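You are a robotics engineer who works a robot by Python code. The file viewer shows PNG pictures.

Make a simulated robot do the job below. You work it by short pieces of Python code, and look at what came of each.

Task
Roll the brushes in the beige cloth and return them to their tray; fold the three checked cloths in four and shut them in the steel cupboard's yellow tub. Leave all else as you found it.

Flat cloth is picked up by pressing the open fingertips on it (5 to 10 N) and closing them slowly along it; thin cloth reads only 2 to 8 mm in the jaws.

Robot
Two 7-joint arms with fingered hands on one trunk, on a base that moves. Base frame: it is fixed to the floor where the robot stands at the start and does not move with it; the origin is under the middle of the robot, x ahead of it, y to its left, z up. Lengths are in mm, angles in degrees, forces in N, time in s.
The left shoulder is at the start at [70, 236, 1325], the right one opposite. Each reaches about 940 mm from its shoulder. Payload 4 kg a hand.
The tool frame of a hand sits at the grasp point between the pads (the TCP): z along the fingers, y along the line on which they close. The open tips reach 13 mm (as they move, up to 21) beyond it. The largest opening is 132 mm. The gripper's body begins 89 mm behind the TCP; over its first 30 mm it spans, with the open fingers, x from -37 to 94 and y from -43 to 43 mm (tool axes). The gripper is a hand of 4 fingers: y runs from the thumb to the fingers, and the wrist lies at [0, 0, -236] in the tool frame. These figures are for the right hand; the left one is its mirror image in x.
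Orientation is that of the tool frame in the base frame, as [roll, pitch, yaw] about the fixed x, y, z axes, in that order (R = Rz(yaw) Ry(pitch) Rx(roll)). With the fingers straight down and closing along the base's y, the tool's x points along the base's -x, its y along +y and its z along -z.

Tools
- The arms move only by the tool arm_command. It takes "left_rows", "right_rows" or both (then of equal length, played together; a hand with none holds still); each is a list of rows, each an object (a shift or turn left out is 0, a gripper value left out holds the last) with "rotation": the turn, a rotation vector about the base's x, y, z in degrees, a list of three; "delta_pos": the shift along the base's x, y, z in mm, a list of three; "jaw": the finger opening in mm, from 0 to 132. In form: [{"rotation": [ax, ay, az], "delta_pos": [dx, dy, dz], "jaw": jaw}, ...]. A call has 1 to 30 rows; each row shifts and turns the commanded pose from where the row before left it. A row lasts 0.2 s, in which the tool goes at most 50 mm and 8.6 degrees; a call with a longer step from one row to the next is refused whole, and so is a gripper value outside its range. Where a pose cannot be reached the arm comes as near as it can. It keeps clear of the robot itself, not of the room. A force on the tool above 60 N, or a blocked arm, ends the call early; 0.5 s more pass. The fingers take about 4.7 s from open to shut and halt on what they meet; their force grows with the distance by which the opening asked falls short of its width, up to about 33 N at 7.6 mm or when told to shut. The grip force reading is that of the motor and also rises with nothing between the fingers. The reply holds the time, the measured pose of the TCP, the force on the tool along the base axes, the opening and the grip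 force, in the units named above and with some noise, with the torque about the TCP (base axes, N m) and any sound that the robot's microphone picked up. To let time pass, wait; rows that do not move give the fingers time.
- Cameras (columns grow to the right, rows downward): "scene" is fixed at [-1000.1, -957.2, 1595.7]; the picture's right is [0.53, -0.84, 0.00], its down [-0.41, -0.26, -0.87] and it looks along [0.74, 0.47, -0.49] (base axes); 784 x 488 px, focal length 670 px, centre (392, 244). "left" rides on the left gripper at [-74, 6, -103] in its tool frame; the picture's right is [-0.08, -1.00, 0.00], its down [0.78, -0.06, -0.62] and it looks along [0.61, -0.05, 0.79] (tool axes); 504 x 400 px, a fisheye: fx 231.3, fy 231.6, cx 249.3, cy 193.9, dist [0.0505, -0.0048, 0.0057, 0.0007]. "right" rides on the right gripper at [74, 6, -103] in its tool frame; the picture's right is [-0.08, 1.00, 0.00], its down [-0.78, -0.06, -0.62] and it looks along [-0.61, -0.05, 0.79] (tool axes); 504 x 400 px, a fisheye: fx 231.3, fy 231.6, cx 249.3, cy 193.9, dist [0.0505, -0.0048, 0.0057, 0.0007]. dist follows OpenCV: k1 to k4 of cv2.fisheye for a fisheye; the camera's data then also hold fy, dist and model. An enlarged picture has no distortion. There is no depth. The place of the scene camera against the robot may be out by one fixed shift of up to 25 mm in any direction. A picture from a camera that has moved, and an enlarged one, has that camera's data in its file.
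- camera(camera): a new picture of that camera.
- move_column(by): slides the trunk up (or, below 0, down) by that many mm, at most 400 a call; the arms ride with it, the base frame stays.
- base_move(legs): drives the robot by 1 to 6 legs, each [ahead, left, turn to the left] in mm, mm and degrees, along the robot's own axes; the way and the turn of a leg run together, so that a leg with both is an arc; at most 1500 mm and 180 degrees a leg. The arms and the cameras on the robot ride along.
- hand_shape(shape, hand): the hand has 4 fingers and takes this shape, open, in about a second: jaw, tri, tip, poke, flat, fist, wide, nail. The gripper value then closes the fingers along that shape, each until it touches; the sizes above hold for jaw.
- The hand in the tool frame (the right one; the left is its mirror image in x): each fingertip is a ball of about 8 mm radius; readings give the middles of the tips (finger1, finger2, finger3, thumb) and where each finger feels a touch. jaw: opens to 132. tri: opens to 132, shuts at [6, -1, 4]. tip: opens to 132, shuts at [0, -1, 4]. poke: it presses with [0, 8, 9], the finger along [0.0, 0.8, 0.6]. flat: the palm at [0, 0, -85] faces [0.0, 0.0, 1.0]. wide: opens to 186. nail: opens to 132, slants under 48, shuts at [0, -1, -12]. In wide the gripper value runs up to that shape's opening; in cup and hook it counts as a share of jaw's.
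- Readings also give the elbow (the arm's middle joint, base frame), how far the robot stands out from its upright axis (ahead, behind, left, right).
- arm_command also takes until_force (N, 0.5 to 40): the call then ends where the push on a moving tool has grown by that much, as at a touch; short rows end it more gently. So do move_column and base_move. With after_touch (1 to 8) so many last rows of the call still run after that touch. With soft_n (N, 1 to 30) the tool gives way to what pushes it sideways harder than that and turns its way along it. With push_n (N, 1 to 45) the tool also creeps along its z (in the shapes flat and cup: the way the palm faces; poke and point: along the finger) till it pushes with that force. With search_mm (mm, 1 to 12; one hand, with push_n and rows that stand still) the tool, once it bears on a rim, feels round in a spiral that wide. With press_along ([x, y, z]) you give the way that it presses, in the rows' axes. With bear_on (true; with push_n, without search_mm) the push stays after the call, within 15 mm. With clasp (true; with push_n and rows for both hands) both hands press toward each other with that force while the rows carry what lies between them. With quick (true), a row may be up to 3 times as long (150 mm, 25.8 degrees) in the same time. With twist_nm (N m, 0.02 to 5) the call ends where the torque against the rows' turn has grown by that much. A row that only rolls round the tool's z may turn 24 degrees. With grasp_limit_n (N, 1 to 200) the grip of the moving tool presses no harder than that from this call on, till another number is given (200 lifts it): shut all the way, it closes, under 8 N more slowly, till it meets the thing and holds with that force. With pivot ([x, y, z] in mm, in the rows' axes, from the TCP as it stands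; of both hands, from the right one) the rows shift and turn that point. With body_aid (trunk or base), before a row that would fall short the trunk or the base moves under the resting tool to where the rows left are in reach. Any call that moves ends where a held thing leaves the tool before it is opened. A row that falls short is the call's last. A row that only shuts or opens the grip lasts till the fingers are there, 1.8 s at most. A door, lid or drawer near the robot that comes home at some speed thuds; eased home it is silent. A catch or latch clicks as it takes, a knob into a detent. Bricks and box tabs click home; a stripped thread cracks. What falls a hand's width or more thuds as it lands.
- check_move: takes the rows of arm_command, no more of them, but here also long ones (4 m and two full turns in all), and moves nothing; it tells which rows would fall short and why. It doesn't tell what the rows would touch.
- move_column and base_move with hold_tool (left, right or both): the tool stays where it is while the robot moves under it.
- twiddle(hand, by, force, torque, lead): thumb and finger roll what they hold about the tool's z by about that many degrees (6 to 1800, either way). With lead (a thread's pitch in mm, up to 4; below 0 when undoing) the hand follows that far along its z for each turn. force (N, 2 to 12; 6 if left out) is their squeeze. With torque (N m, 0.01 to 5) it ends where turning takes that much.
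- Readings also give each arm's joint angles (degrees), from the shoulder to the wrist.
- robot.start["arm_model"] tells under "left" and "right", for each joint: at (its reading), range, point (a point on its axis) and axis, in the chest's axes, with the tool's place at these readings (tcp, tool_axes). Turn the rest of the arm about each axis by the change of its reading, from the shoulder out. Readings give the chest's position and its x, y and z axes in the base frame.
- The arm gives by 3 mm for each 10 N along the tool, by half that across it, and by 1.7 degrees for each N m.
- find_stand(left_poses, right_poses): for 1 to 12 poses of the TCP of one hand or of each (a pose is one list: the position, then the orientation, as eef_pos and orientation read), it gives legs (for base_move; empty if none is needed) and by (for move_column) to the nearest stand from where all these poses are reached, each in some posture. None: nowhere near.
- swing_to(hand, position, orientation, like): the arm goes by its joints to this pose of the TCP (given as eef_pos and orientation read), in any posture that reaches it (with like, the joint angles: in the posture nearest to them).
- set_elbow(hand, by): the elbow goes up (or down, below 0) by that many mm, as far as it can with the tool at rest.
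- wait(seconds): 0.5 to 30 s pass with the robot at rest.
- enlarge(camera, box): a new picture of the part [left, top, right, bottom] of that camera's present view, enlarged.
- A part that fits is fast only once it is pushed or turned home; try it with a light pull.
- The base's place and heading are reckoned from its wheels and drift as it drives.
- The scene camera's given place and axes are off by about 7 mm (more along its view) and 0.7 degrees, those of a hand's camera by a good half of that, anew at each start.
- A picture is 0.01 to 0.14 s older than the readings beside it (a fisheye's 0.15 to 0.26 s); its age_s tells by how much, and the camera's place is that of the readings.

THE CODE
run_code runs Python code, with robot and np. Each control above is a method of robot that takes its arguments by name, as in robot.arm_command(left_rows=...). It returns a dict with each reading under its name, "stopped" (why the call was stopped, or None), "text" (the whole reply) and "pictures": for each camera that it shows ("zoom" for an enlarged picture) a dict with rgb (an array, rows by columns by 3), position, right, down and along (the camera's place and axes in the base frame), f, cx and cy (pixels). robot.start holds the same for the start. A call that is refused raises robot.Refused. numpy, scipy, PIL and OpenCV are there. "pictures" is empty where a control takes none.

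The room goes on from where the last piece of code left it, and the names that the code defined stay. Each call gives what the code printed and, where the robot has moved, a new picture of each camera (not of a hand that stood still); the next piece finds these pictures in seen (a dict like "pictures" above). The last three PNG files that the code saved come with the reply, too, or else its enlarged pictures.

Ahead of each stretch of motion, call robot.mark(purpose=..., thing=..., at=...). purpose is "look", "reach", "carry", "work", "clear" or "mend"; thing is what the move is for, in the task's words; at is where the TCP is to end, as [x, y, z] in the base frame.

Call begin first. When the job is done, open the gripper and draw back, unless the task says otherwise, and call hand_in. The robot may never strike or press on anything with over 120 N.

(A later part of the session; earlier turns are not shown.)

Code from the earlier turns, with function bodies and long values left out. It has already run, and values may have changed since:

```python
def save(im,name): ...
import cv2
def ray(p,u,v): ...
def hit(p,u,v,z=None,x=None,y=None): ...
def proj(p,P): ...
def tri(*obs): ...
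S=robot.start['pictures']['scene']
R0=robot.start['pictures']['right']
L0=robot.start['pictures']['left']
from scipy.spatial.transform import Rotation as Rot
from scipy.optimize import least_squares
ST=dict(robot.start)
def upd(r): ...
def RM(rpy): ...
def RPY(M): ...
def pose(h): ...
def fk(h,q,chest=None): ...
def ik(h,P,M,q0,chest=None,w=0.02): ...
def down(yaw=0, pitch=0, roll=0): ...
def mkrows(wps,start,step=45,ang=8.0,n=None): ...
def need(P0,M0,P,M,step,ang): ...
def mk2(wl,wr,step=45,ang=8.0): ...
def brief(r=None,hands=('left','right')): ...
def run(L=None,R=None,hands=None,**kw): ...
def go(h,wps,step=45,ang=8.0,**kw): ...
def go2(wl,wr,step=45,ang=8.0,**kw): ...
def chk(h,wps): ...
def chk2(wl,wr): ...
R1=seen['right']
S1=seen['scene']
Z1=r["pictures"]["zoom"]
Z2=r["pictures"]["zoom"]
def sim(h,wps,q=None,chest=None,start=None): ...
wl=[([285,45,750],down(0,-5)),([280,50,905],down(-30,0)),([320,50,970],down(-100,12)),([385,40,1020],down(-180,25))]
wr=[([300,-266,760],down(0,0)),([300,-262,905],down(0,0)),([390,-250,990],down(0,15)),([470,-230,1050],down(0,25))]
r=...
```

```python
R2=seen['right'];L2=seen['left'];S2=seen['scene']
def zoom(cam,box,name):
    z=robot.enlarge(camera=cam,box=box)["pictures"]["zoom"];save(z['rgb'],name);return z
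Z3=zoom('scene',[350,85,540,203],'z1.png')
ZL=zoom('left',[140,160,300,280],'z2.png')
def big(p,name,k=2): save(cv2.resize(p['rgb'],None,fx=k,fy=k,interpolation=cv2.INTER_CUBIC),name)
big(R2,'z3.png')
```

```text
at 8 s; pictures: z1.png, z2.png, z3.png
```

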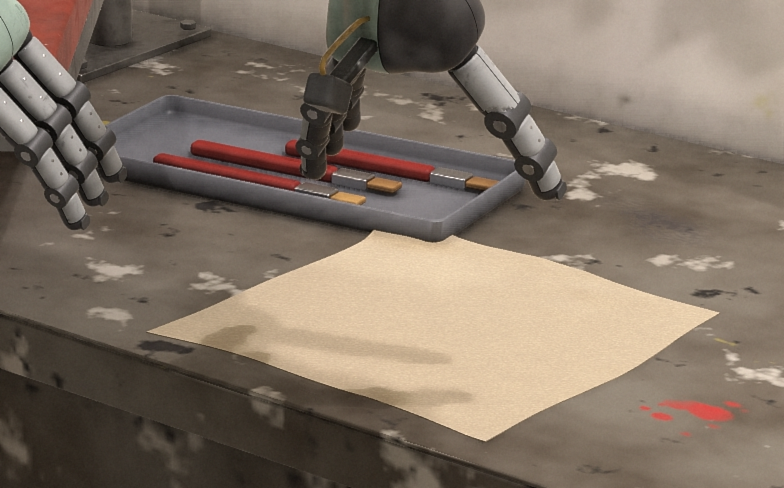

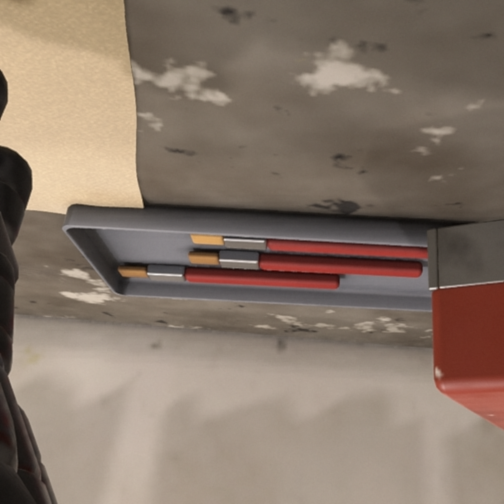

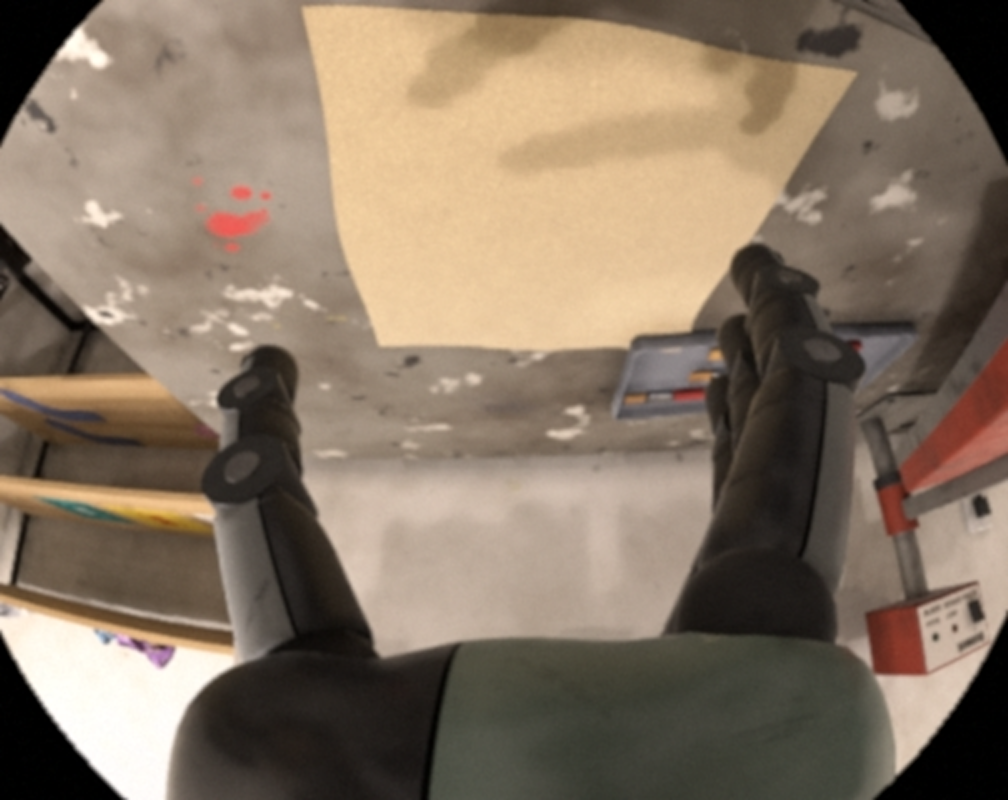

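```python
def tipsw(h):
    P,M=pose(h);return np.array([P+M@np.array(t) for t in ST[h+'_fingertips']])
for p,n in((R2,'right'),(R1,'right'),(R0,'right'),(L2,'left'),(ZL,'left'),(Z3,'scene'),(Z1,'scene'),(Z2,'scene'),(S,'scene'),(S1,'scene'),(S2,'scene')): p['cam']=n
CAL={'scene':np.zeros(6),'left':np.zeros(6),'right':np.zeros(6)}
def corr(p,c=None):
    c=CAL[p['cam']] if c is None else c
    B=np.array(p.get('B',[p['right'],p['down'],p['along']])).T   # frame for offsets
    q=dict(p);Rr=B@Rot.from_rotvec(c[3:],degrees=True).as_matrix()@B.T
    q['position']=np.array(p['position'])+B@c[:3]
    for k in('right','down','along'): q[k]=Rr@np.array(p[k])
    return q
print(ZL['right'],L2['right'],ZL['along'],L2['along'])
ZL['B']=[L2['right'],L2['down'],L2['along']]
print(proj(Z3,tipsw('left')),proj(Z3,tipsw('right')))
OBS={ # name:(on table?, [(pic,u,v)])
'c_nl':(1,[(Z3,147,332),(R2,428,36),(L2,175,113)]),
'c_nr':(1,[(Z3,487,441),(R2,151.5,3)]),
'c_fr':(1,[(Z3,719,313),(R2,189,172.5)]),
'red':(1,[(Z3,702,412),(R2,116,111.5)]),
'dark':(1,[(Z3,165,347),(R2,415,20.5),(L2,152,101)]),
'w1':(1,[(Z3,110,314),(R2,448.5,51),(L2,211,123)]),
'w2':(1,[(Z3,115,269),(R2,447.5,97),(ZL,341,75)]),
'htop':(0,[(Z1,465,170),(R1,84,239)]),
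'hbot':(0,[(Z1,457,238),(R1,114,177)]),
'sp1':(0,[(Z1,315,155),(R1,271,212),(R0,278,262)]),
'sp2':(0,[(Z1,300,281),(R1,272,132)]),
'sp3':(0,[(Z1,379,241),(R1,198,162)]),
'b1_end':(0,[(Z3,155,159),]),
'b2_end':(0,[(Z3,193,148),(ZL,420,269)]),
'b3_end':(0,[(Z3,288,147),(ZL,338,281)]),
'b1_tip':(0,[(Z3,364,200),(ZL,191,239)]),
'b2_tip':(0,[(Z3,400,186),(ZL,190,258)]),
'b3_tip':(0,[(Z3,493,185),(ZL,119,271),(R2,313,200)]),
'b1_fer':(0,[(Z3,298,186),(ZL,266,245)]),
'b2_fer':(0,[(Z3,335,175),(ZL,259,261)]),
'b3_fer':(0,[(Z3,432,173),(ZL,185,274),(R2,337,198)]),
't_nr':(0,[(Z3,440,224),(ZL,66,225),(R2,317,170)]),
't_fr':(0,[(Z3,530,163),(ZL,120,296),(R2,307,208)]),
}
del OBS['b1_end']
tl=tipsw('left');tr=tipsw('right')
KNOWN=[(Z3,tl[0],78,219),(Z3,tl[1],96,196),(Z3,tl[2],115,173),(Z3,tr[3],549,189)]
def BA(OBS,KNOWN,zt0=None,verbose=True):
    names=list(OBS);x0=[]
    for n in names: x0+=list(tri(*[(corr(p),u,v) for p,u,v in OBS[n][1]])[0])
    x0=np.r_[CAL['scene'],CAL['left'],CAL['right'],875,x0]
    def f(x):
        cs={'scene':x[:6],'left':x[6:12],'right':x[12:18]};res=[]
        res+=list(x[:3]/15)+list(x[3:6]/0.7)+list(x[6:9]/4)+list(x[9:12]/.4)+list(x[12:15]/4)+list(x[15:18]/.4)
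        if zt0: res.append((x[18]-zt0)/1.5)
        cache={}
        def C(p):
            if id(p) not in cache: cache[id(p)]=corr(p,cs[p['cam']])
            return cache[id(p)]
        for i,n in enumerate(names):
            P=x[19+3*i:22+3*i]
            if OBS[n][0]: res.append((P[2]-x[18])/1.0)
            for p,u,v in OBS[n][1]:
                s=max(1.2,p['f']/700)
                res+=list((proj(C(p),P)[0]-[u,v])/s)
        for p,P,u,v in KNOWN: res+=list((proj(C(p),P)[0]-[u,v])/(p['f']/500))
        return np.array(res)
    s=least_squares(f,x0,loss='soft_l1');x=s.x
    CAL['scene']=x[:6];CAL['left']=x[6:12];CAL['right']=x[12:18]
    if verbose:
        print('cost',s.cost,{k:v.round(2) for k,v in CAL.items()},'zt',x[18])
        for i,n in enumerate(names): print(n,x[19+3*i:22+3*i].round(1),[ (proj(corr(p),x[19+3*i:22+3*i])[0]-[u,v]).round(1).tolist() for p,u,v in OBS[n][1]])
        for p,P,u,v in KNOWN: print((proj(corr(p),P)[0]-[u,v]).round(1))
    return x[18]
ZT=BA(OBS,KNOWN)
```

```text
[-0.0721  0.9969 -0.0297] [-0.0721  0.9969 -0.0297] [ 0.8747  0.0489 -0.4823] [ 0.8747  0.0489 -0.4823]
[[ 92.82699156 196.98851688]
 [110.67408802 173.92965895]
 [129.11738388 149.62196899]
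 [-80.98025923 131.40662061]] [[331.13664695 145.63604338]
 [346.87317214 122.06050162]
 [364.15904314  96.89355887]
 [565.11030652 162.60902572]]
cost 17.423809577876746 {'scene': array([  6.31, -18.39,   7.69,  -0.11,   0.13,  -0.13]), 'left': array([ 1.41,  0.73,  0.43, -0.37,  0.15, -0.21]), 'right': array([ 0.32,  2.89, -0.81,  0.01, -0.07,  0.2 ])} zt 902.252234921961
c_nl [443.9 -35.9 902.3] [[1.6, -0.2], [0.0, -0.1], [0.2, -0.1]]
c_nr [ 409.2 -300.8  902.3] [[-1.6, 0.8], [-0.1, 0.2]]
c_fr [ 677.8 -341.   902.3] [[0.5, 0.5], [0.1, -0.1]]
red [ 522.5 -393.9  902.2] [[0.4, -0.7], [0.0, -0.1]]
dark [429.3 -58.9 902. ] [[1.2, -0.0], [0.3, -0.9], [0.0, 1.2]]
w1 [456.8   2.3 902.2] [[1.0, -0.2], [0.2, 0.3], [-0.0, -0.4]]
w2 [525.6  45.4 902.4] [[-1.2, 0.2], [-0.1, 1.0], [-0.0, -0.3]]
htop [ 422.7 -486.4  687.6] [[0.4, -1.1], [0.1, -0.5]]
hbot [ 409.1 -488.8  572.5] [[-1.9, 2.9], [-0.4, 1.7]]
sp1 [ 451.9 -244.1  621.5] [[5.5, -4.2], [1.4, -1.0], [-0.5, -0.1]]
sp2 [ 450.2 -220.9  361.2] [[0.5, -0.1], [0.2, -0.2]]
sp3 [ 431.6 -361.6  508.6] [[-0.2, 0.1], [-0.1, 0.1]]
b2_end [749.6 120.1 912.6] [[0.1, -0.9], [-0.0, -0.1]]
b3_end [791.5  60.4 911.5] [[-0.0, 0.2], [0.0, 0.0]]
b1_tip [716.6 -47.2 912.2] [[-0.2, 0.8], [-0.0, 0.1]]
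b2_tip [759.6 -53.9 910.7] [[-0.2, 1.6], [-0.0, 0.1]]
b3_tip [ 792.5 -113.7  913.3] [[-0.2, 1.4], [0.1, 0.5], [-0.3, -1.4]]
b1_fer [712.    5.5 915.2] [[0.1, -0.6], [0.0, -0.0]]
b2_fer [754.9  -1.6 911.6] [[-0.0, 0.3], [-0.0, 0.0]]
b3_fer [792.7 -61.9 912.8] [[-1.6, 1.3], [0.1, 0.6], [-0.9, -1.3]]
t_nr [ 689.3 -123.7  917.9] [[0.4, 0.6], [-0.1, -0.5], [0.6, 4.9]]
t_fr [ 835.3 -121.3  920.1] [[-1.9, 0.1], [0.0, -0.3], [-0.4, 1.9]]
[-1.1 -0.3]
[-1.1 -0.6]
[-1.4 -2.2]
[ 2.1 -2.5]
at 8 s; pictures: none, as the robot has not moved
```

```python
c=corr
print('dryer corner bottom',tri((c(Z2),268,208),(c(ZL),431,232)),'top',tri((c(Z2),268,160),(c(ZL),438,385)))
print('dryer far corner top',tri((c(Z2),303,90),(c(R2),452,236)))
print('dryer front edge',hit(c(S2),265,99,z=1020))
for n,(u,v) in dict(nr=(563,232),fr=(659,153),nl=(134,91),back=(440,103)).items(): print(n,hit(c(S2),u,v,z=902))
print('edge',hit(c(Z3),0,312,z=902),hit(c(Z3),545,487,z=902),hit(c(L2),250,98,z=902))
print('tray',[hit(c(Z3),u,v,z=919) for u,v in((167,96),(95,135),(440,224),(530,163))], hit(c(Z2),281,205,z=919),hit(c(R2),456,163,z=919))
print('cloth under tray',hit(c(Z3),373,231,z=902),hit(c(Z3),452,236,z=902))
for z in(750,800,850,900): print('print table',z,hit(c(S2),508,473,z=z),hit(c(S2),660,297,z=z))
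print('leg',hit(c(R1),92,138,z=0),hit(c(R0),82,148,z=0),hit(c(L0),409,189,z=0) if L0.setdefault('cam','left') else 0)
print('base',hit(c(R0),315,48,z=60),hit(c(R0),392,52,z=60),hit(c(R0),315,48,z=200),hit(c(R0),392,52,z=200))
print('cupboard foot',hit(c(R1),176,94,z=0))
print(ST['stands out'],ST['robot x, y, heading'])
Z4=zoom('scene',[560,0,784,300],'z1.png')
Z5=zoom('scene',[500,240,784,488],'z2.png')
Z6=zoom('left',[0,290,110,400],'z3.png')
```

```text
dryer corner bottom (array([497.1,  79.6, 991. ]), [0.5, 0.5]) top (array([ 501.9,   81.6, 1043.3]), [0.1, 0.1])
dryer far corner top (array([ 831.1,  252.2, 1022.9]), [3.9, 3.9])
dryer front edge [ 436.5  379.3 1020. ]
nr [ 334.4 -574.8  902. ]
fr [ 941.9 -640.9  902. ]
nl [ 537.7 1109.5  902. ]
back [1013.7  109.4  902. ]
edge [420.1  67.9 902. ] [ 372.4 -357.9  902. ] [419.8  42.2 902. ]
tray [array([828.3, 194.3, 919. ]), array([717.4, 189.3, 919. ]), array([ 688. , -123.5,  919. ]), array([ 839.9, -120.2,  919. ])] [689. 194. 919.] [667.  168.3 919. ]
cloth under tray [690.4 -69.1 902. ] [ 712.1 -121.6  902. ]
print table 750 [-230.6 -704.8  750. ] [ 433.5 -790.8  750. ]
print table 800 [-274.5 -719.3  800. ] [ 350.9 -800.3  800. ]
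print table 850 [-318.3 -733.9  850. ] [ 268.4 -809.8  850. ]
print table 900 [-362.2 -748.4  900. ] [ 185.8 -819.3  900. ]
leg [ 530.4 -982.2    0. ] [ 537.7 -987.6    0. ] [-113.4 -787.2    0. ]
base [281.2 -68.6  60. ] [276.6 185.8  60. ] [ 273.2 -106.3  200. ] [269.6  97.8 200. ]
cupboard foot [ 414.5 -540.2    0. ]
[500.0, 290.0, 310.0, 580.0] [0.3, -0.4, 0.3]
at 8 s; pictures: z1.png, z2.png, z3.png
```

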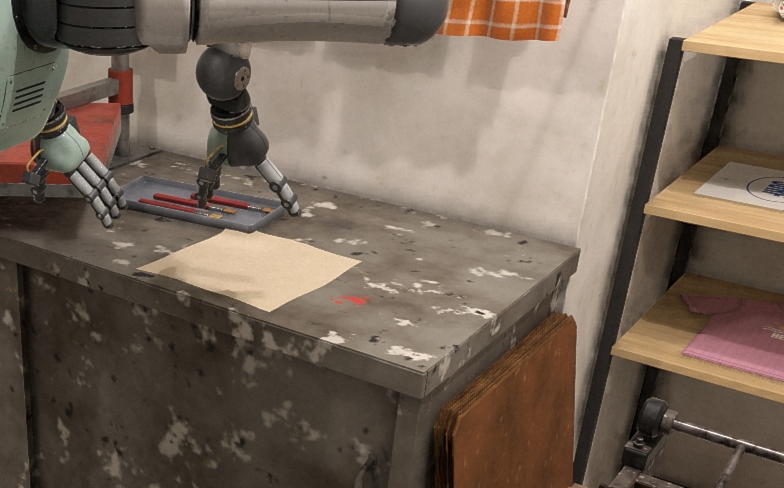

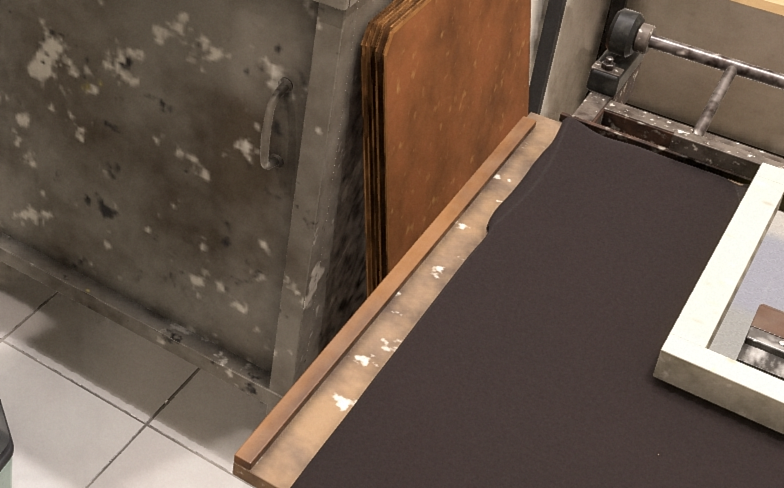

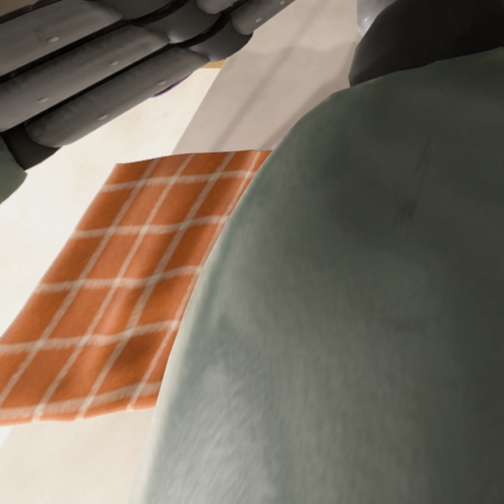

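```python
TH=-6.9
RT=Rot.from_euler('z',TH,degrees=True).as_matrix()
def Tp(u,v,z): return RT@np.array([u,v,z],float)
def toT(P): return np.round(np.array(P)@RT,1)
def D(yaw=0,pitch=0,roll=0): return RT@down(yaw,pitch,roll)
Z6['cam']='left';Z6['B']=ZL['B'];Z4['cam']='scene'
P,e=tri((c(Z6),119,164),(c(Z4),557,41));print('orange corner',toT(P),e)
robot.mark(purpose="reach",thing="brushes",at=[710,40,960])
r=upd(robot.move_column(by=45));brief(r)
r=upd(robot.base_move(legs=[[100,-116,-7.2]]));brief(r)
print(ST['robot x, y, heading'],toT(ST['chest position']),ST['trunk travel left (down, up)'])
print(toT(pose('left')[0]),toT(pose('right')[0]))
```

```text
orange corner [ 889.6 -459.2 1264.3] [1.3, 1.3]
l p [384.7, 40.1, 1063.1] o [-180.0, -23.2, 0.0] F [1.4, -1.1, -1.4] op 132.0 g 0.0 q [-6, 2, -31, 133, -39, -111, -24]
r p [469.4, -229.1, 1095.3] o [179.9, 25.0, -180.0] F [0.5, -0.3, 0.8] op 132.0 g 0.1 q [89, 55, -102, 133, -74, -34, 75]
  > stops so far: 1, the hardest at 64 N
l p [479.0, -129.1, 1063.6] o [-179.9, -23.2, -7.0] F [0.9, -1.7, -1.2] op 132.0 g 0.0 q [-6, 2, -31, 133, -39, -111, -24]
r p [530.3, -407.2, 1095.4] o [179.9, 25.0, 172.8] F [0.1, -0.9, 1.0] op 132.0 g 0.0 q [89, 55, -102, 133, -74, -34, 75]
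  > stops so far: 1, the hardest at 64 N
[93.6, -122.6, -7.0] [ 110.1 -111.4 1447.4] [-927.0, 13.0]
[ 491.   -70.6 1063.6] [ 575.4 -340.5 1095.4]
at 11 s; pictures: scene, right, left
```

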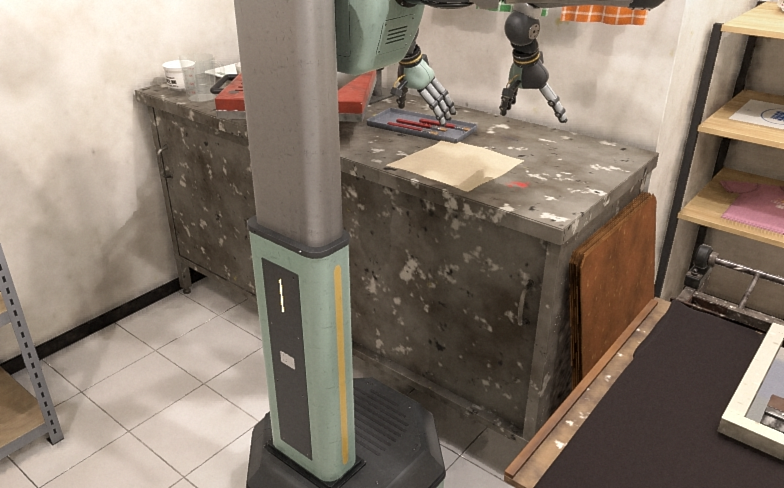

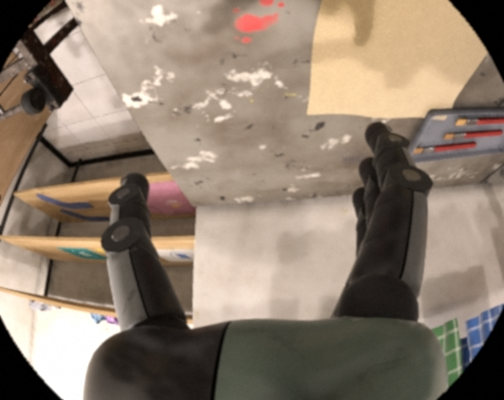

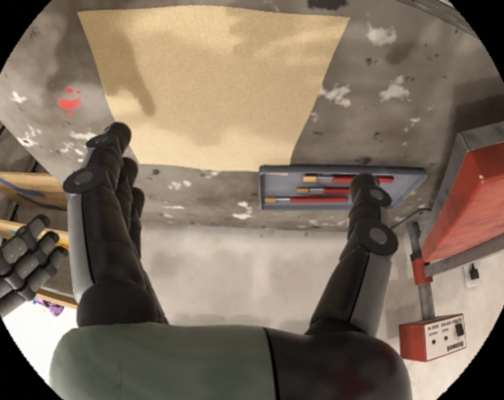

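```python
ZT=902.
def tag(s):
    for k in s:
        s[k]['cam']=k
    return s
def pic(cam):
    p=robot.camera(camera=cam)['pictures'][cam];p['cam']=cam;return p
def zoom(cam,box,name=None):
    z=robot.enlarge(camera=cam,box=box)["pictures"]["zoom"];z['cam']=cam
    if cam!='scene':
        b=robot.camera(camera=cam)['pictures'][cam];z['B']=[b['right'],b['down'],b['along']]
    if name: save(z['rgb'],name)
    return z
def ortho(p,u0,u1,v0,v1,z=None,s=2.0,grid=50,marks=()):
    z=ZT if z is None else z
    H=int((u1-u0)*s);W=int((v1-v0)*s)
    uu=u1-(np.arange(H)+.5)/s;vv=v1-(np.arange(W)+.5)/s
    U,V=np.meshgrid(uu,vv,indexing='ij')
    P=np.stack([U,V,np.full_like(U,z)],-1).reshape(-1,3)@RT.T
    q=proj(corr(p),P).reshape(H,W,2).astype(np.float32)
    im=cv2.remap(p['rgb'],q[...,0],q[...,1],cv2.INTER_CUBIC).copy()
    if grid:
        ov=im.copy()
        for u in range(int(np.ceil(u0/grid)*grid),int(u1)+1,grid):
            y=int((u1-u)*s);cv2.line(ov,(0,y),(W,y),(0,255,255),1)
        for v in range(int(np.ceil(v0/grid)*grid),int(v1)+1,grid):
            x=int((v1-v)*s);cv2.line(ov,(x,0),(x,H),(0,255,255),1)
        im=cv2.addWeighted(im,.7,ov,.3,0)
        for u in range(int(np.ceil(u0/grid)*grid),int(u1)+1,grid):
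            cv2.putText(im,str(u),(2,int((u1-u)*s)-2),0,.4,(255,255,0),1)
        for v in range(int(np.ceil(v0/grid)*grid),int(v1)+1,grid):
            cv2.putText(im,str(v),(int((v1-v)*s)+2,12),0,.4,(255,255,0),1)
    for m in marks: cv2.drawMarker(im,(int((v1-m[1])*s),int((u1-m[0])*s)),(255,0,255),cv2.MARKER_CROSS,10,1)
    return im
tag(seen);R3=seen['right'];L3=seen['left']
Z7=zoom('scene',[350,85,540,203])
save(np.hstack([ortho(L3,400,880,-350,300,s=1.4),ortho(Z7,400,880,-350,300,s=1.4)]),'z1.png')
ZL3=zoom('left',[250,130,430,250],'z2.png');ZR3=zoom('right',[400,80,504,184],'z3.png')
for n,p,u,v in(('nl',L3,349,17),('nr',L3,78,13),('fr',R3,307,114),('red',R3,256,23),('red',L3,68,104),('w1',L3,381,36)): print(n,toT(hit(c(p),u,v,z=ZT)))
print(toT([[443.9,-35.9,0],[409.2,-300.8,0],[677.8,-341,0],[522.5,-393.9,0],[456.8,2.3,0]]))
```

```text
nl [445.   16.9 902. ]
nr [ 444.3 -250.3  902. ]
fr [ 713.8 -254.1  902. ]
red [ 567.8 -324.1  902. ]
red [ 567.3 -329.   902. ]
w1 [454.9  56.6 902. ]
[[ 445.    17.7    0. ]
 [ 442.4 -249.5    0. ]
 [ 713.9 -257.1    0. ]
 [ 566.  -328.3    0. ]
 [ 453.2   57.2    0. ]]
at 11 s; pictures: z1.png, z2.png, z3.png
```

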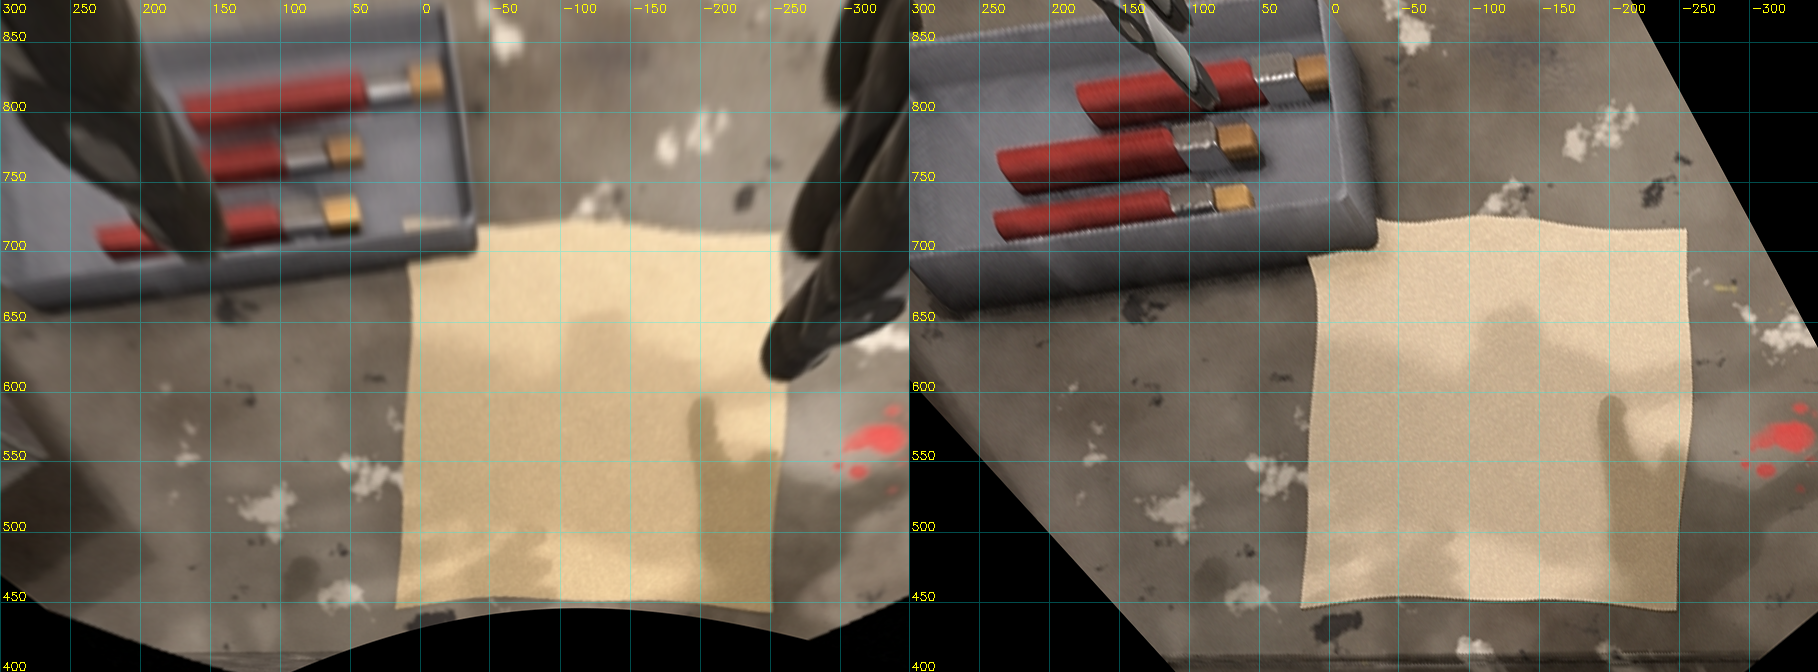

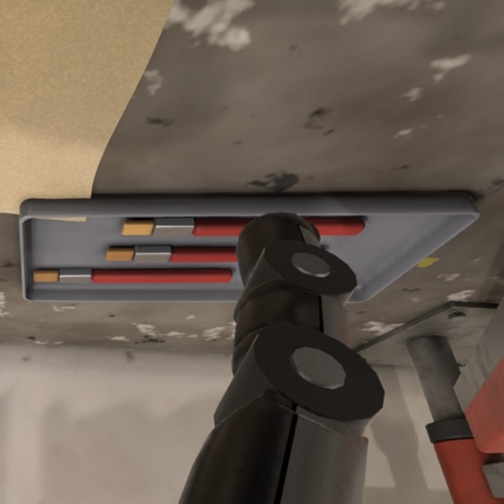

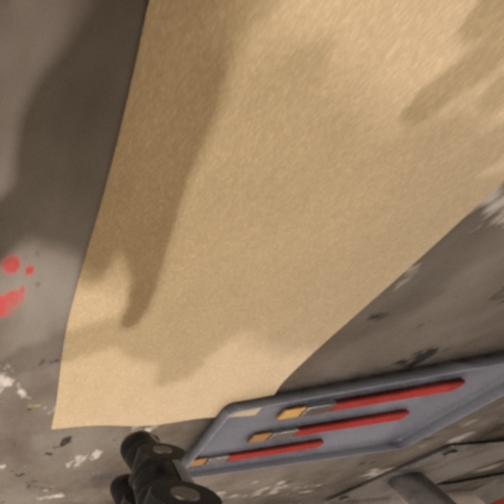

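```python
for n,obs in dict(
 b1_fer=[(Z3,298,186),(ZL,266,245),(ZL3,194,227),(ZR3,333,406)],
 b1_end=[(Z3,155,159),(ZL3,364,226),(ZR3,463,384)],
 b2_fer=[(Z3,335,175),(ZL,259,261),(ZL3,171,254),(ZR3,298,431)],
 b2_end=[(Z3,193,148),(ZL,420,269),(ZR3,408,415)],
 b3_fer=[(Z3,432,173),(ZL,185,274),(ZL3,92,275),(ZR3,228,457)],
 b3_end=[(Z3,288,147),(ZL,338,281),(ZL3,232,275),(ZR3,323,444)],
 b1_tip=[(Z3,364,200),(ZL,191,239),(ZL3,123,228)],
 b3_tip=[(Z3,493,185),(ZL,119,271),(ZL3,34,275)],
 t_nl=[(ZL3,479,212),(Z2,281,205)],
 t_fl=[(ZL3,366,301),(Z3,167,96)],
 t_nr=[(ZL3,20,217),(Z3,440,224)],
 t_fr=[(ZL3,24,300),(Z3,530,163)],
 ).items():
    P,e=tri(*[(c(p),u,v) for p,u,v in obs]);print(n,toT(P),e)
wl=[(Tp(600,20,1050),D(-130,18),60),(Tp(690,125,985),D(-82,8),36)]
chk('left',wl);sim('left',wl+[(Tp(700,125,915),D(-82,0)),(Tp(789,70,915),D(-82,10)),(Tp(500,-119,915),D(-90,0))])
```

```text
b1_fer [702.9  90.7 916.2] [1.1, 0.3, 1.2, 1.0]
b1_end [685.2 211.6 916.2] [1.5, 0.5, 1.8]
b2_fer [744.   88.6 915.1] [2.6, 1.5, 0.2, 3.0]
b2_end [727.3 208.8 915.3] [2.3, 1.8, 4.1]
b3_fer [792.9  34.  914.3] [1.7, 1.6, 0.7, 2.4]
b3_end [774.4 154.7 915.1] [2.5, 2.2, 0.6, 4.4]
b1_tip [715.3  39.5 912.8] [1.1, 0.2, 1.2]
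b3_tip [799.8 -17.5 913.8] [1.0, 0.8, 0.2]
t_nl [649.  264.6 923.8] [0.6, 0.6]
t_fl [799.6 293.9 919.2] [1.0, 1.0]
t_nr [695.8 -41.7 920.4] [0.5, 0.5]
t_fr [842.2 -21.9 920.6] [0.8, 0.8]
every row is in reach
left fingertips at the last pose, as now bent (base frame): [[773.0, 21.0, 991.0], [773.0, 44.0, 991.0], [772.0, 67.0, 991.0], [624.0, 41.0, 971.0]]
left [ 598.  -52. 1050.] [   3.   -4.  -10.  121.  -23. -107.  -10.] 0.0 0.0 elbow [ 235.   68. 1103.]
left [700.  41. 985.] [  17.   -1.    2.   93.   -6. -102.   12.] 0.0 0.0 elbow [ 322.   82. 1125.]
left [710.  40. 915.] [ 23.  -0.   2.  75.  -5. -97.  12.] 0.0 0.0 elbow [ 353.   83. 1139.]
left [792. -25. 915.] [ 32.  -2.  -6.  59.  -2. -81.  16.] 0.0 0.0 elbow [ 401.   62. 1171.]
left [ 482. -178.  915.] [   3.   -1.  -38.  100.    3. -103.   35.] 0.0 0.0 elbow [ 228.   72. 1102.]
at 11 s; pictures: scene
```

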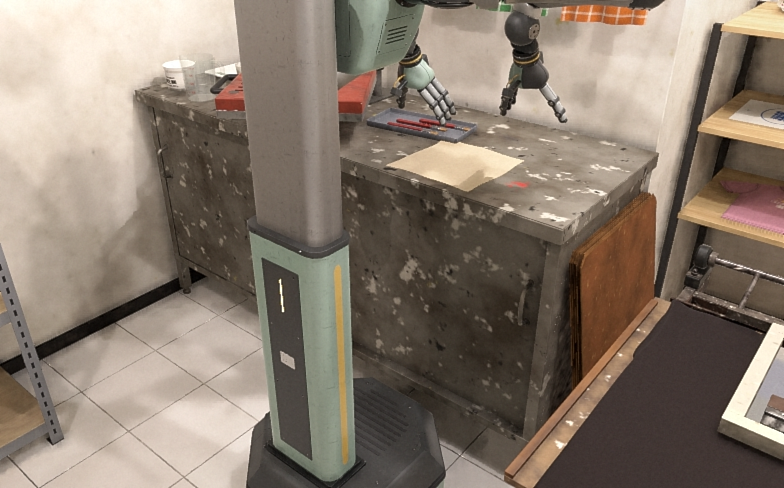

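```python
robot.mark(purpose="reach",thing="brushes",at=Tp(739,125,918).tolist())
wl=[(Tp(600,10,1050),D(-135,16),30,6),(Tp(705,100,1005),D(-92,5),30,5),(Tp(739,125,965),D(-82,0),30,4)]
r=go('left',wl)
print(ST['left_fingertips'],toT(tipsw('left')))
```

```text
l p [747.9, 37.1, 964.3] o [179.9, 0.0, 91.1] F [0.4, -1.0, -1.5] op 29.5 g 0.1 q [30, 0, 1, 72, -3, -101, 10]
  > left joints allow a turn about the tool's z of: [250.0, -230.0]
  > stops so far: 1, the hardest at 64 N
[[-23.0, 22.1, 4.8], [-0.6, 22.5, 4.1], [23.0, 21.7, 4.0], [0.2, -24.5, 3.0]] [[763.1 107.  959.5]
 [760.4 129.2 960.2]
 [756.3 152.5 960.3]
 [713.7 123.5 961.3]]
at 15 s; pictures: scene, left
```

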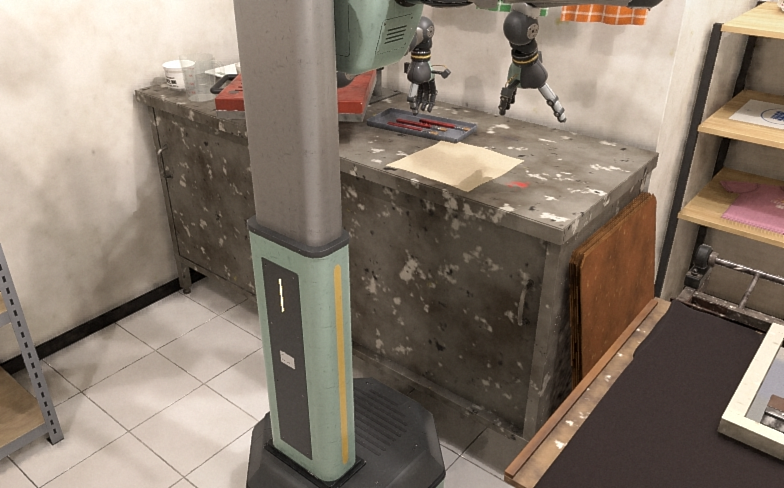

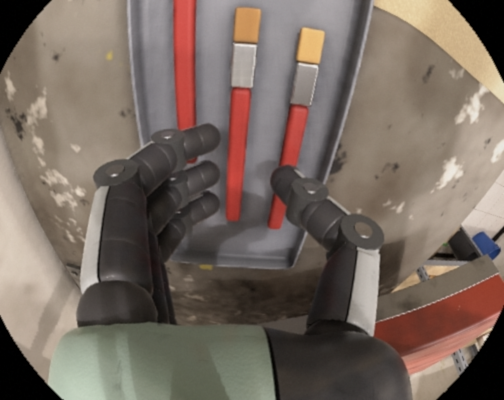

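```python
tag(seen);L4=seen['left']
def hit_tool(p,h,u,v,x):
    P,M=pose(h);o,d=ray(p,u,v);o=M.T@(o-P);d=M.T@d;t=(x-o[0])/d[0];return (o+t*d).round(1)
print('thumb',hit_tool(L4,'left',283,180,0),hit_tool(L4,'left',309,189,-11),hit_tool(L4,'left',361,230,-12))
print('fing',hit_tool(L4,'left',208,137,-23),hit_tool(L4,'left',168,136,-34),hit_tool(L4,'left',117,171,-35))
print(proj(L4,tipsw('left')),proj(c(L4),tipsw('left')))
for n,u,v in(('b2tip',248,9),('b2fer',241,88),('b2end',233,221),('b1tip',312,29),('b1fer',300,105),('b1end',274,228),('b3end',189,162),('b3mid',184,10)): print(n,toT(hit(c(L4),u,v,z=915)))
print('b2fer',toT(tri((c(L4),241,88),(c(ZL3),171,254),(c(Z3),335,175))[0]),'b1end',toT(tri((c(L4),274,227),(c(ZL3),364,226))[0]))
Z8=zoom('scene',[365,40,495,150],'z1.png')
save(ortho(L4,620,880,-50,300,z=915,s=2.5,marks=toT(tipsw('left'))),'z2.png')
```

```text
thumb [  0.  -19.5   5.6] [-11.  -27.8 -16.7] [-12.  -44.8 -44. ]
fing [-23.   23.6   7.6] [-34.   36.9 -16.7] [-35.   45.8 -46. ]
[[210.09332159 139.37365033]
 [209.86269027 176.11237553]
 [212.17541829 207.59847276]
 [292.09609983 183.52724953]] [[206.87795462 136.21556696]
 [206.75386772 173.15162339]
 [209.21129076 204.84689451]
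 [289.25430357 180.88622867]]
b2tip [756.7  39.4 915. ]
b2fer [750.3  89.2 915. ]
b2end [733.6 208.7 915. ]
b1tip [716.8  41.  915. ]
b1fer [709.2  91.2 915. ]
b1end [693.2 209.6 915. ]
b3end [778.8 153.  915. ]
b3mid [794.2  46.  915. ]
b2fer [750.2  90.6 911.7] b1end [691.1 215.9 910.3]
at 15 s; pictures: z1.png, z2.png
```

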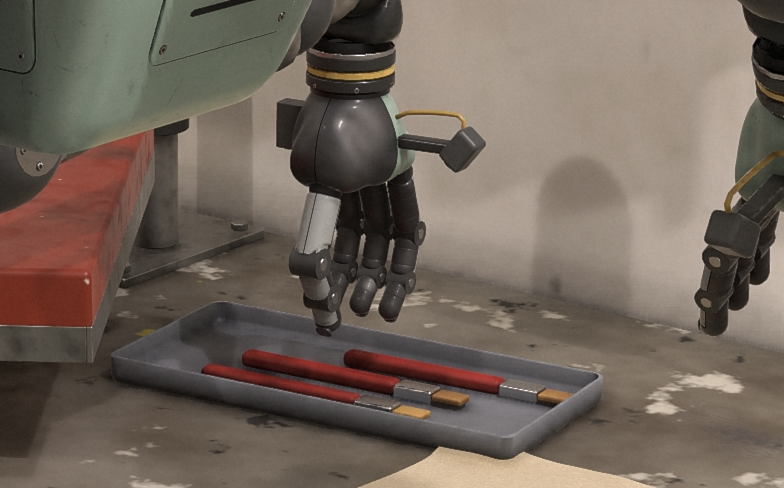

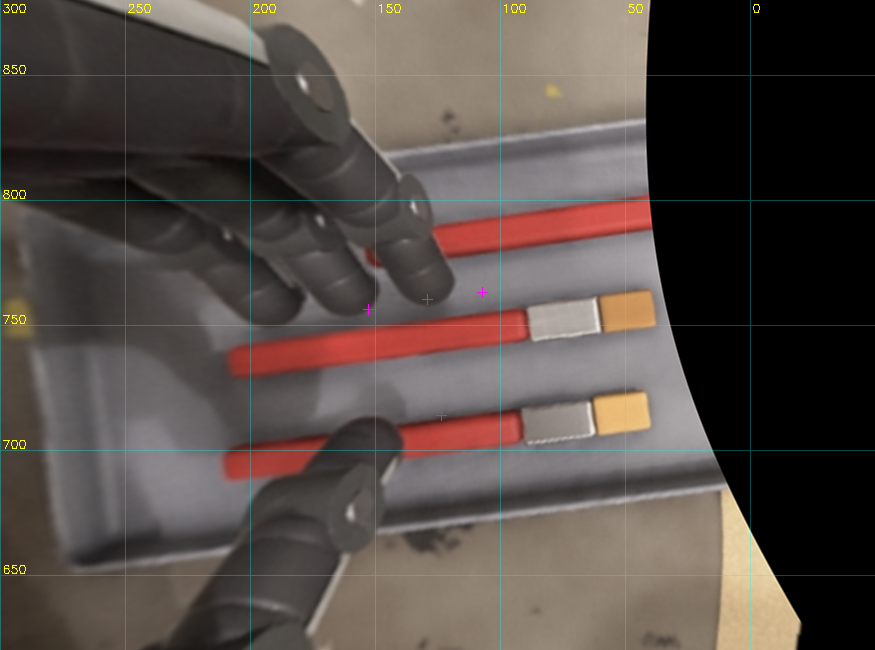

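```python
z=zoom('left',[160,100,340,260])
def drawtips(p,h,im=None,col=(0,255,0)):
    im=p['rgb'].copy() if im is None else im
    for t in tipsw(h):
        q=proj(p,t)[0];d=np.linalg.norm(t-p['position']);rad=8/d*p['f']
        cv2.circle(im,(int(round(q[0])),int(round(q[1]))),int(round(rad)),col,1)
    return im
im=drawtips(z,'left');im=drawtips(c(z),'left',im,(255,255,0))
save(cv2.resize(im,None,fx=2,fy=2),'z1.png')
im=drawtips(c(Z8),'left');save(im,'z2.png')
```

```text
at 15 s; pictures: z1.png, z2.png
```

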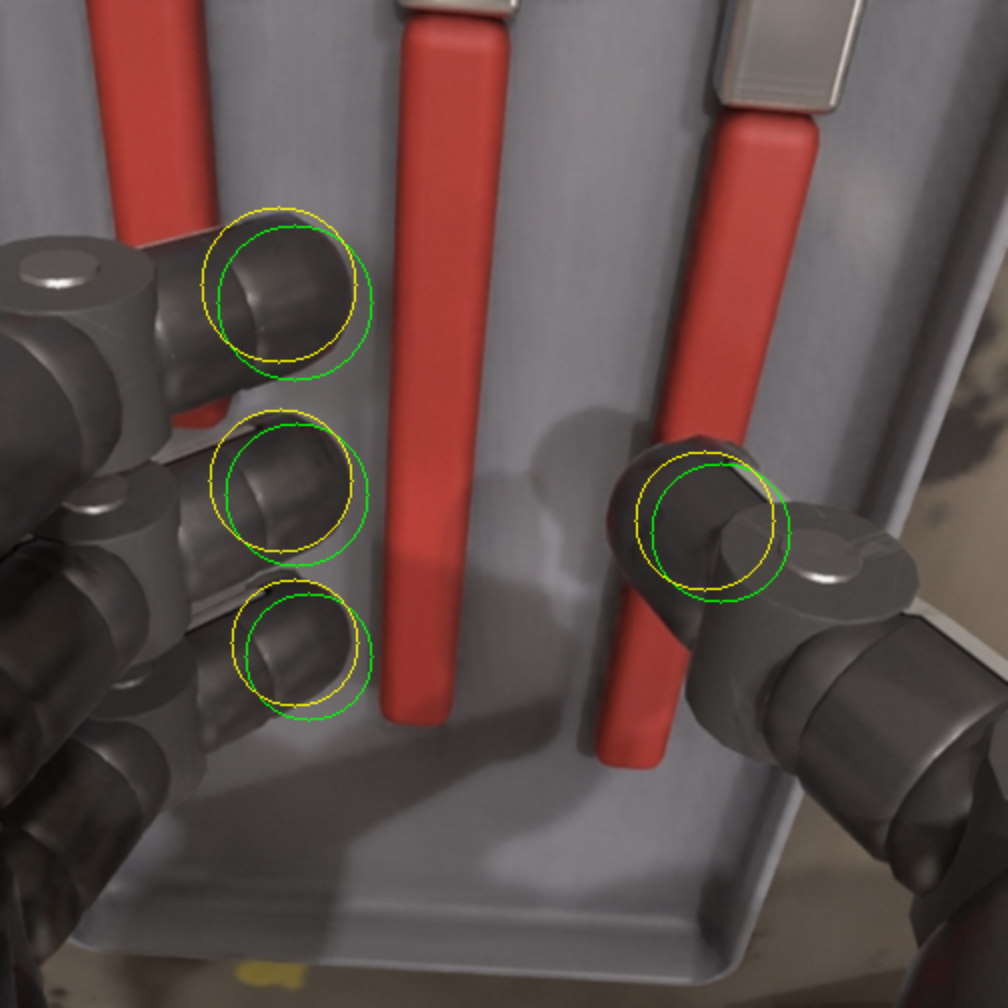

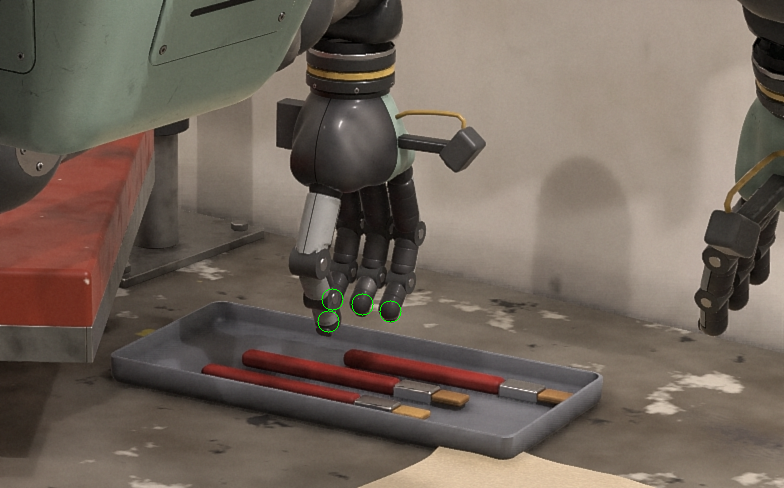

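```python
r=go('left',[(Tp(746,123,932),D(-82,0),27,3)])
r=go('left',[(Tp(746,123,912),D(-82,0),27,8)],until_force=2.5)
print(toT(pose('left')[0]),toT(tipsw('left')))
print(r['text'])
```

```text
l p [755.5, 32.9, 933.0] o [180.0, -0.1, 91.1] F [0.8, -0.9, -1.1] op 27.5 g 0.1 q [31, 0, 0, 65, -3, -96, 10]
  > left joints allow a turn about the tool's z of: [270.0, -250.0]
  > stops so far: 1, the hardest at 64 N
STOPPED: stopped in row 8 (left hand): the force on the tool changed by as much as was asked; the commanded pose now lies on the row's line, as far along as the tool got
l p [755.7, 32.0, 919.2] o [180.0, -0.1, 91.0] F [0.2, 0.1, 0.0] op 27.8 g 0.0 q [31, 0, 0, 63, -3, -94, 10]
  > left joints allow a turn about the tool's z of: [320.0, -310.0]
  > stops so far: 1, the hardest at 64 N
  > stopped in row 8 (left hand): the force on the tool changed by as much as was asked; the commanded pose now lies on the row's line, as far along as the tool got
[746.4 122.6 919.2] [[771.1 103.6 914.2]
 [767.  125.5 913.5]
 [763.7 148.3 913.7]
 [723.6 120.  915.7]]
time_s: 18.4
left_eef_pos: [755.7, 32.0, 919.2]
left_orientation: [180.0, -0.1, 91.0]
left_wrist_force: [0.2, 0.1, 0.0]
left_torque: [-0.02, 0.03, 0.0]
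left_opening: 27.8
left_gripper_force: 0.0
left_shape: jaw
left_fingertips: [[-22.2, 21.9, 5.0], [0.1, 20.8, 5.7], [23.1, 20.7, 5.5], [0.6, -22.9, 3.5]]
left_joint angles: [31.0, 0.0, 0.3, 62.7, -2.7, -93.5, 10.5]
left_elbow: [395.0, 78.9, 1166.3]
right_eef_pos: [530.4, -405.7, 1095.4]
right_orientation: [179.9, 25.0, 172.9]
right_wrist_force: [0.5, -0.5, 0.6]
right_torque: [0.07, 0.11, 0.03]
right_opening: 132.0
right_gripper_force: 0.0
right_shape: jaw
right_fingertips: [[23.1, 73.7, 5.2], [0.5, 74.4, 5.5], [-22.7, 73.9, 4.5], [-0.2, -75.2, 4.2]]
right_joint angles: [88.9, 55.5, -102.1, 133.5, -74.5, -33.8, 74.9]
right_elbow: [320.1, -656.8, 1437.1]
left joints allow a turn about the tool's z of: [320.0, -310.0]
trunk travel left (down, up): [-927.0, 13.0]
robot x, y, heading: [93.5, -122.4, -6.9]
stands out: [700.0, 290.0, 290.0, 580.0]
chest position: [97.2, -122.1, 1447.5]
chest axes: [[0.9924, -0.1227, -0.0037], [0.1227, 0.9924, 0.0007], [0.0036, -0.0011, 1.0]]
stops so far: 1, the hardest at 64 N
stopped in row 8 (left hand): the force on the tool changed by as much as was asked; the commanded pose now lies on the row's line, as far along as the tool got
at 18 s; pictures: scene, left
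```

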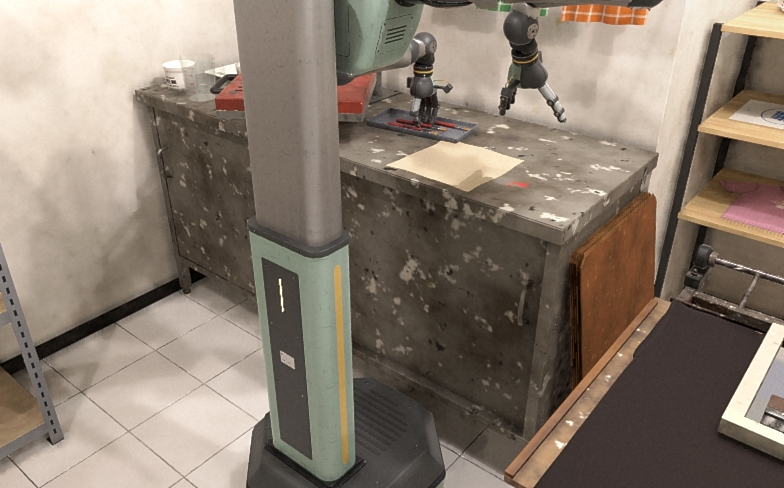

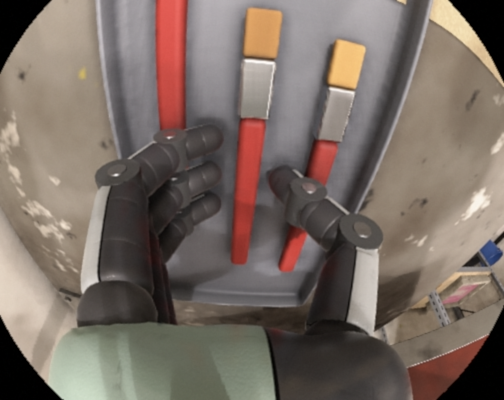

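```python
def still(n,jaw=None):
    r={"delta_pos":[0,0,0],"rotation":[0,0,0]}
    if jaw is not None:r['jaw']=jaw
    return [dict(r) for _ in range(n)]
r=run(L=still(2,0),grasp_limit_n=10)
print([l for l in r['text'].split('\n') if 'touch' in l or 'left_fingertips' in l])
robot.mark(purpose="carry",thing="brushes",at=Tp(519,-120,917).tolist())
if ST['left_opening']>6:
    r=go('left',[(Tp(746,123,935),None,None,2),(Tp(735,112,965),None,None,2)])
```

```text
l p [755.5, 32.0, 919.4] o [180.0, -0.1, 91.1] F [-0.2, 0.0, 0.6] op 9.8 g 9.5 q [31, 0, 0, 63, -3, -94, 10]
  > left joints allow a turn about the tool's z of: [320.0, -310.0]
  > stops so far: 1, the hardest at 64 N
['left_fingertips: [[-22.6, 11.7, 5.8], [0.9, 12.2, 4.5], [22.3, 11.7, 5.1], [0.0, -15.7, 2.9]]', 'left_touch: [[-22.8, 6.4, 5.5], [0.6, 5.8, 5.2], [23.5, 5.9, 4.8], [-0.4, -8.6, 4.0]]']
l p [742.6, 22.8, 964.6] o [180.0, -0.1, 91.1] F [0.0, 0.0, -0.1] op 9.5 g 9.8 q [29, -1, 0, 73, -2, -102, 11]
  > left joints allow a turn about the tool's z of: [250.0, -230.0]
  > stops so far: 1, the hardest at 64 N
at 21 s; pictures: scene, left
```

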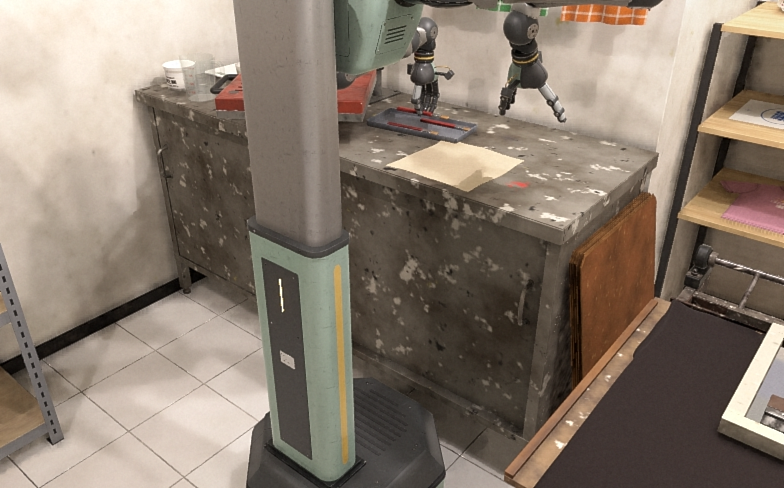

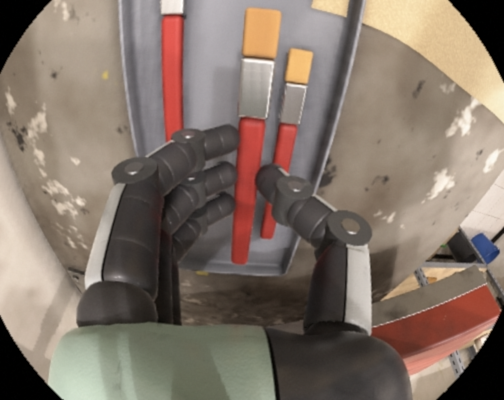

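```python
tag(seen);L5=seen['left']
for n,u,v in(('b3fer',173,15),('b1tip',300,50),('b1fer',289,124),('b1end',268,238)): print(n,toT(hit(c(L5),u,v,z=915)))
print('cloth corner in tray',toT(hit(c(L5),312,8,z=906)))
wl=[(Tp(620,-10,965),D(-87,0),None),(Tp(530,-110,945),D(-90,0),None),(Tp(520,-120,928),D(-90,0),None,2)]
r=go('left',wl,step=40)
r=go('left',[(Tp(520,-120,910),D(-90,0),None,7)],until_force=2.5)
print(toT(pose('left')[0]))
```

```text
b3fer [797.   35.2 915. ]
b1tip [716.6  41.4 915. ]
b1fer [708.8  91.8 915. ]
b1end [691.3 210.7 915. ]
cloth corner in tray [715.   12.3 906. ]
l p [501.0, -181.6, 928.3] o [180.0, 0.2, 83.1] F [0.2, -0.1, 0.1] op 9.5 g 10.3 q [4, -3, -36, 99, 1, -104, 35]
  > left joints allow a turn about the tool's z of: [60.0, -180.0]
  > stops so far: 1, the hardest at 64 N
STOPPED: stopped in row 7 (left hand): the force on the tool changed by as much as was asked; the commanded pose now lies on the row's line, as far along as the tool got
l p [502.0, -181.3, 916.4] o [180.0, 0.2, 83.0] F [-0.2, 0.3, 0.2] op 9.5 g 10.1 q [4, -3, -36, 98, 1, -103, 35]
  > left joints allow a turn about the tool's z of: [70.0, -180.0]
  > stops so far: 1, the hardest at 64 N
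  > stopped in row 7 (left hand): the force on the tool changed by as much as was asked; the commanded pose now lies on the row's line, as far along as the tool got
[ 520.1 -119.7  916.4]
at 26 s; pictures: scene, left
```

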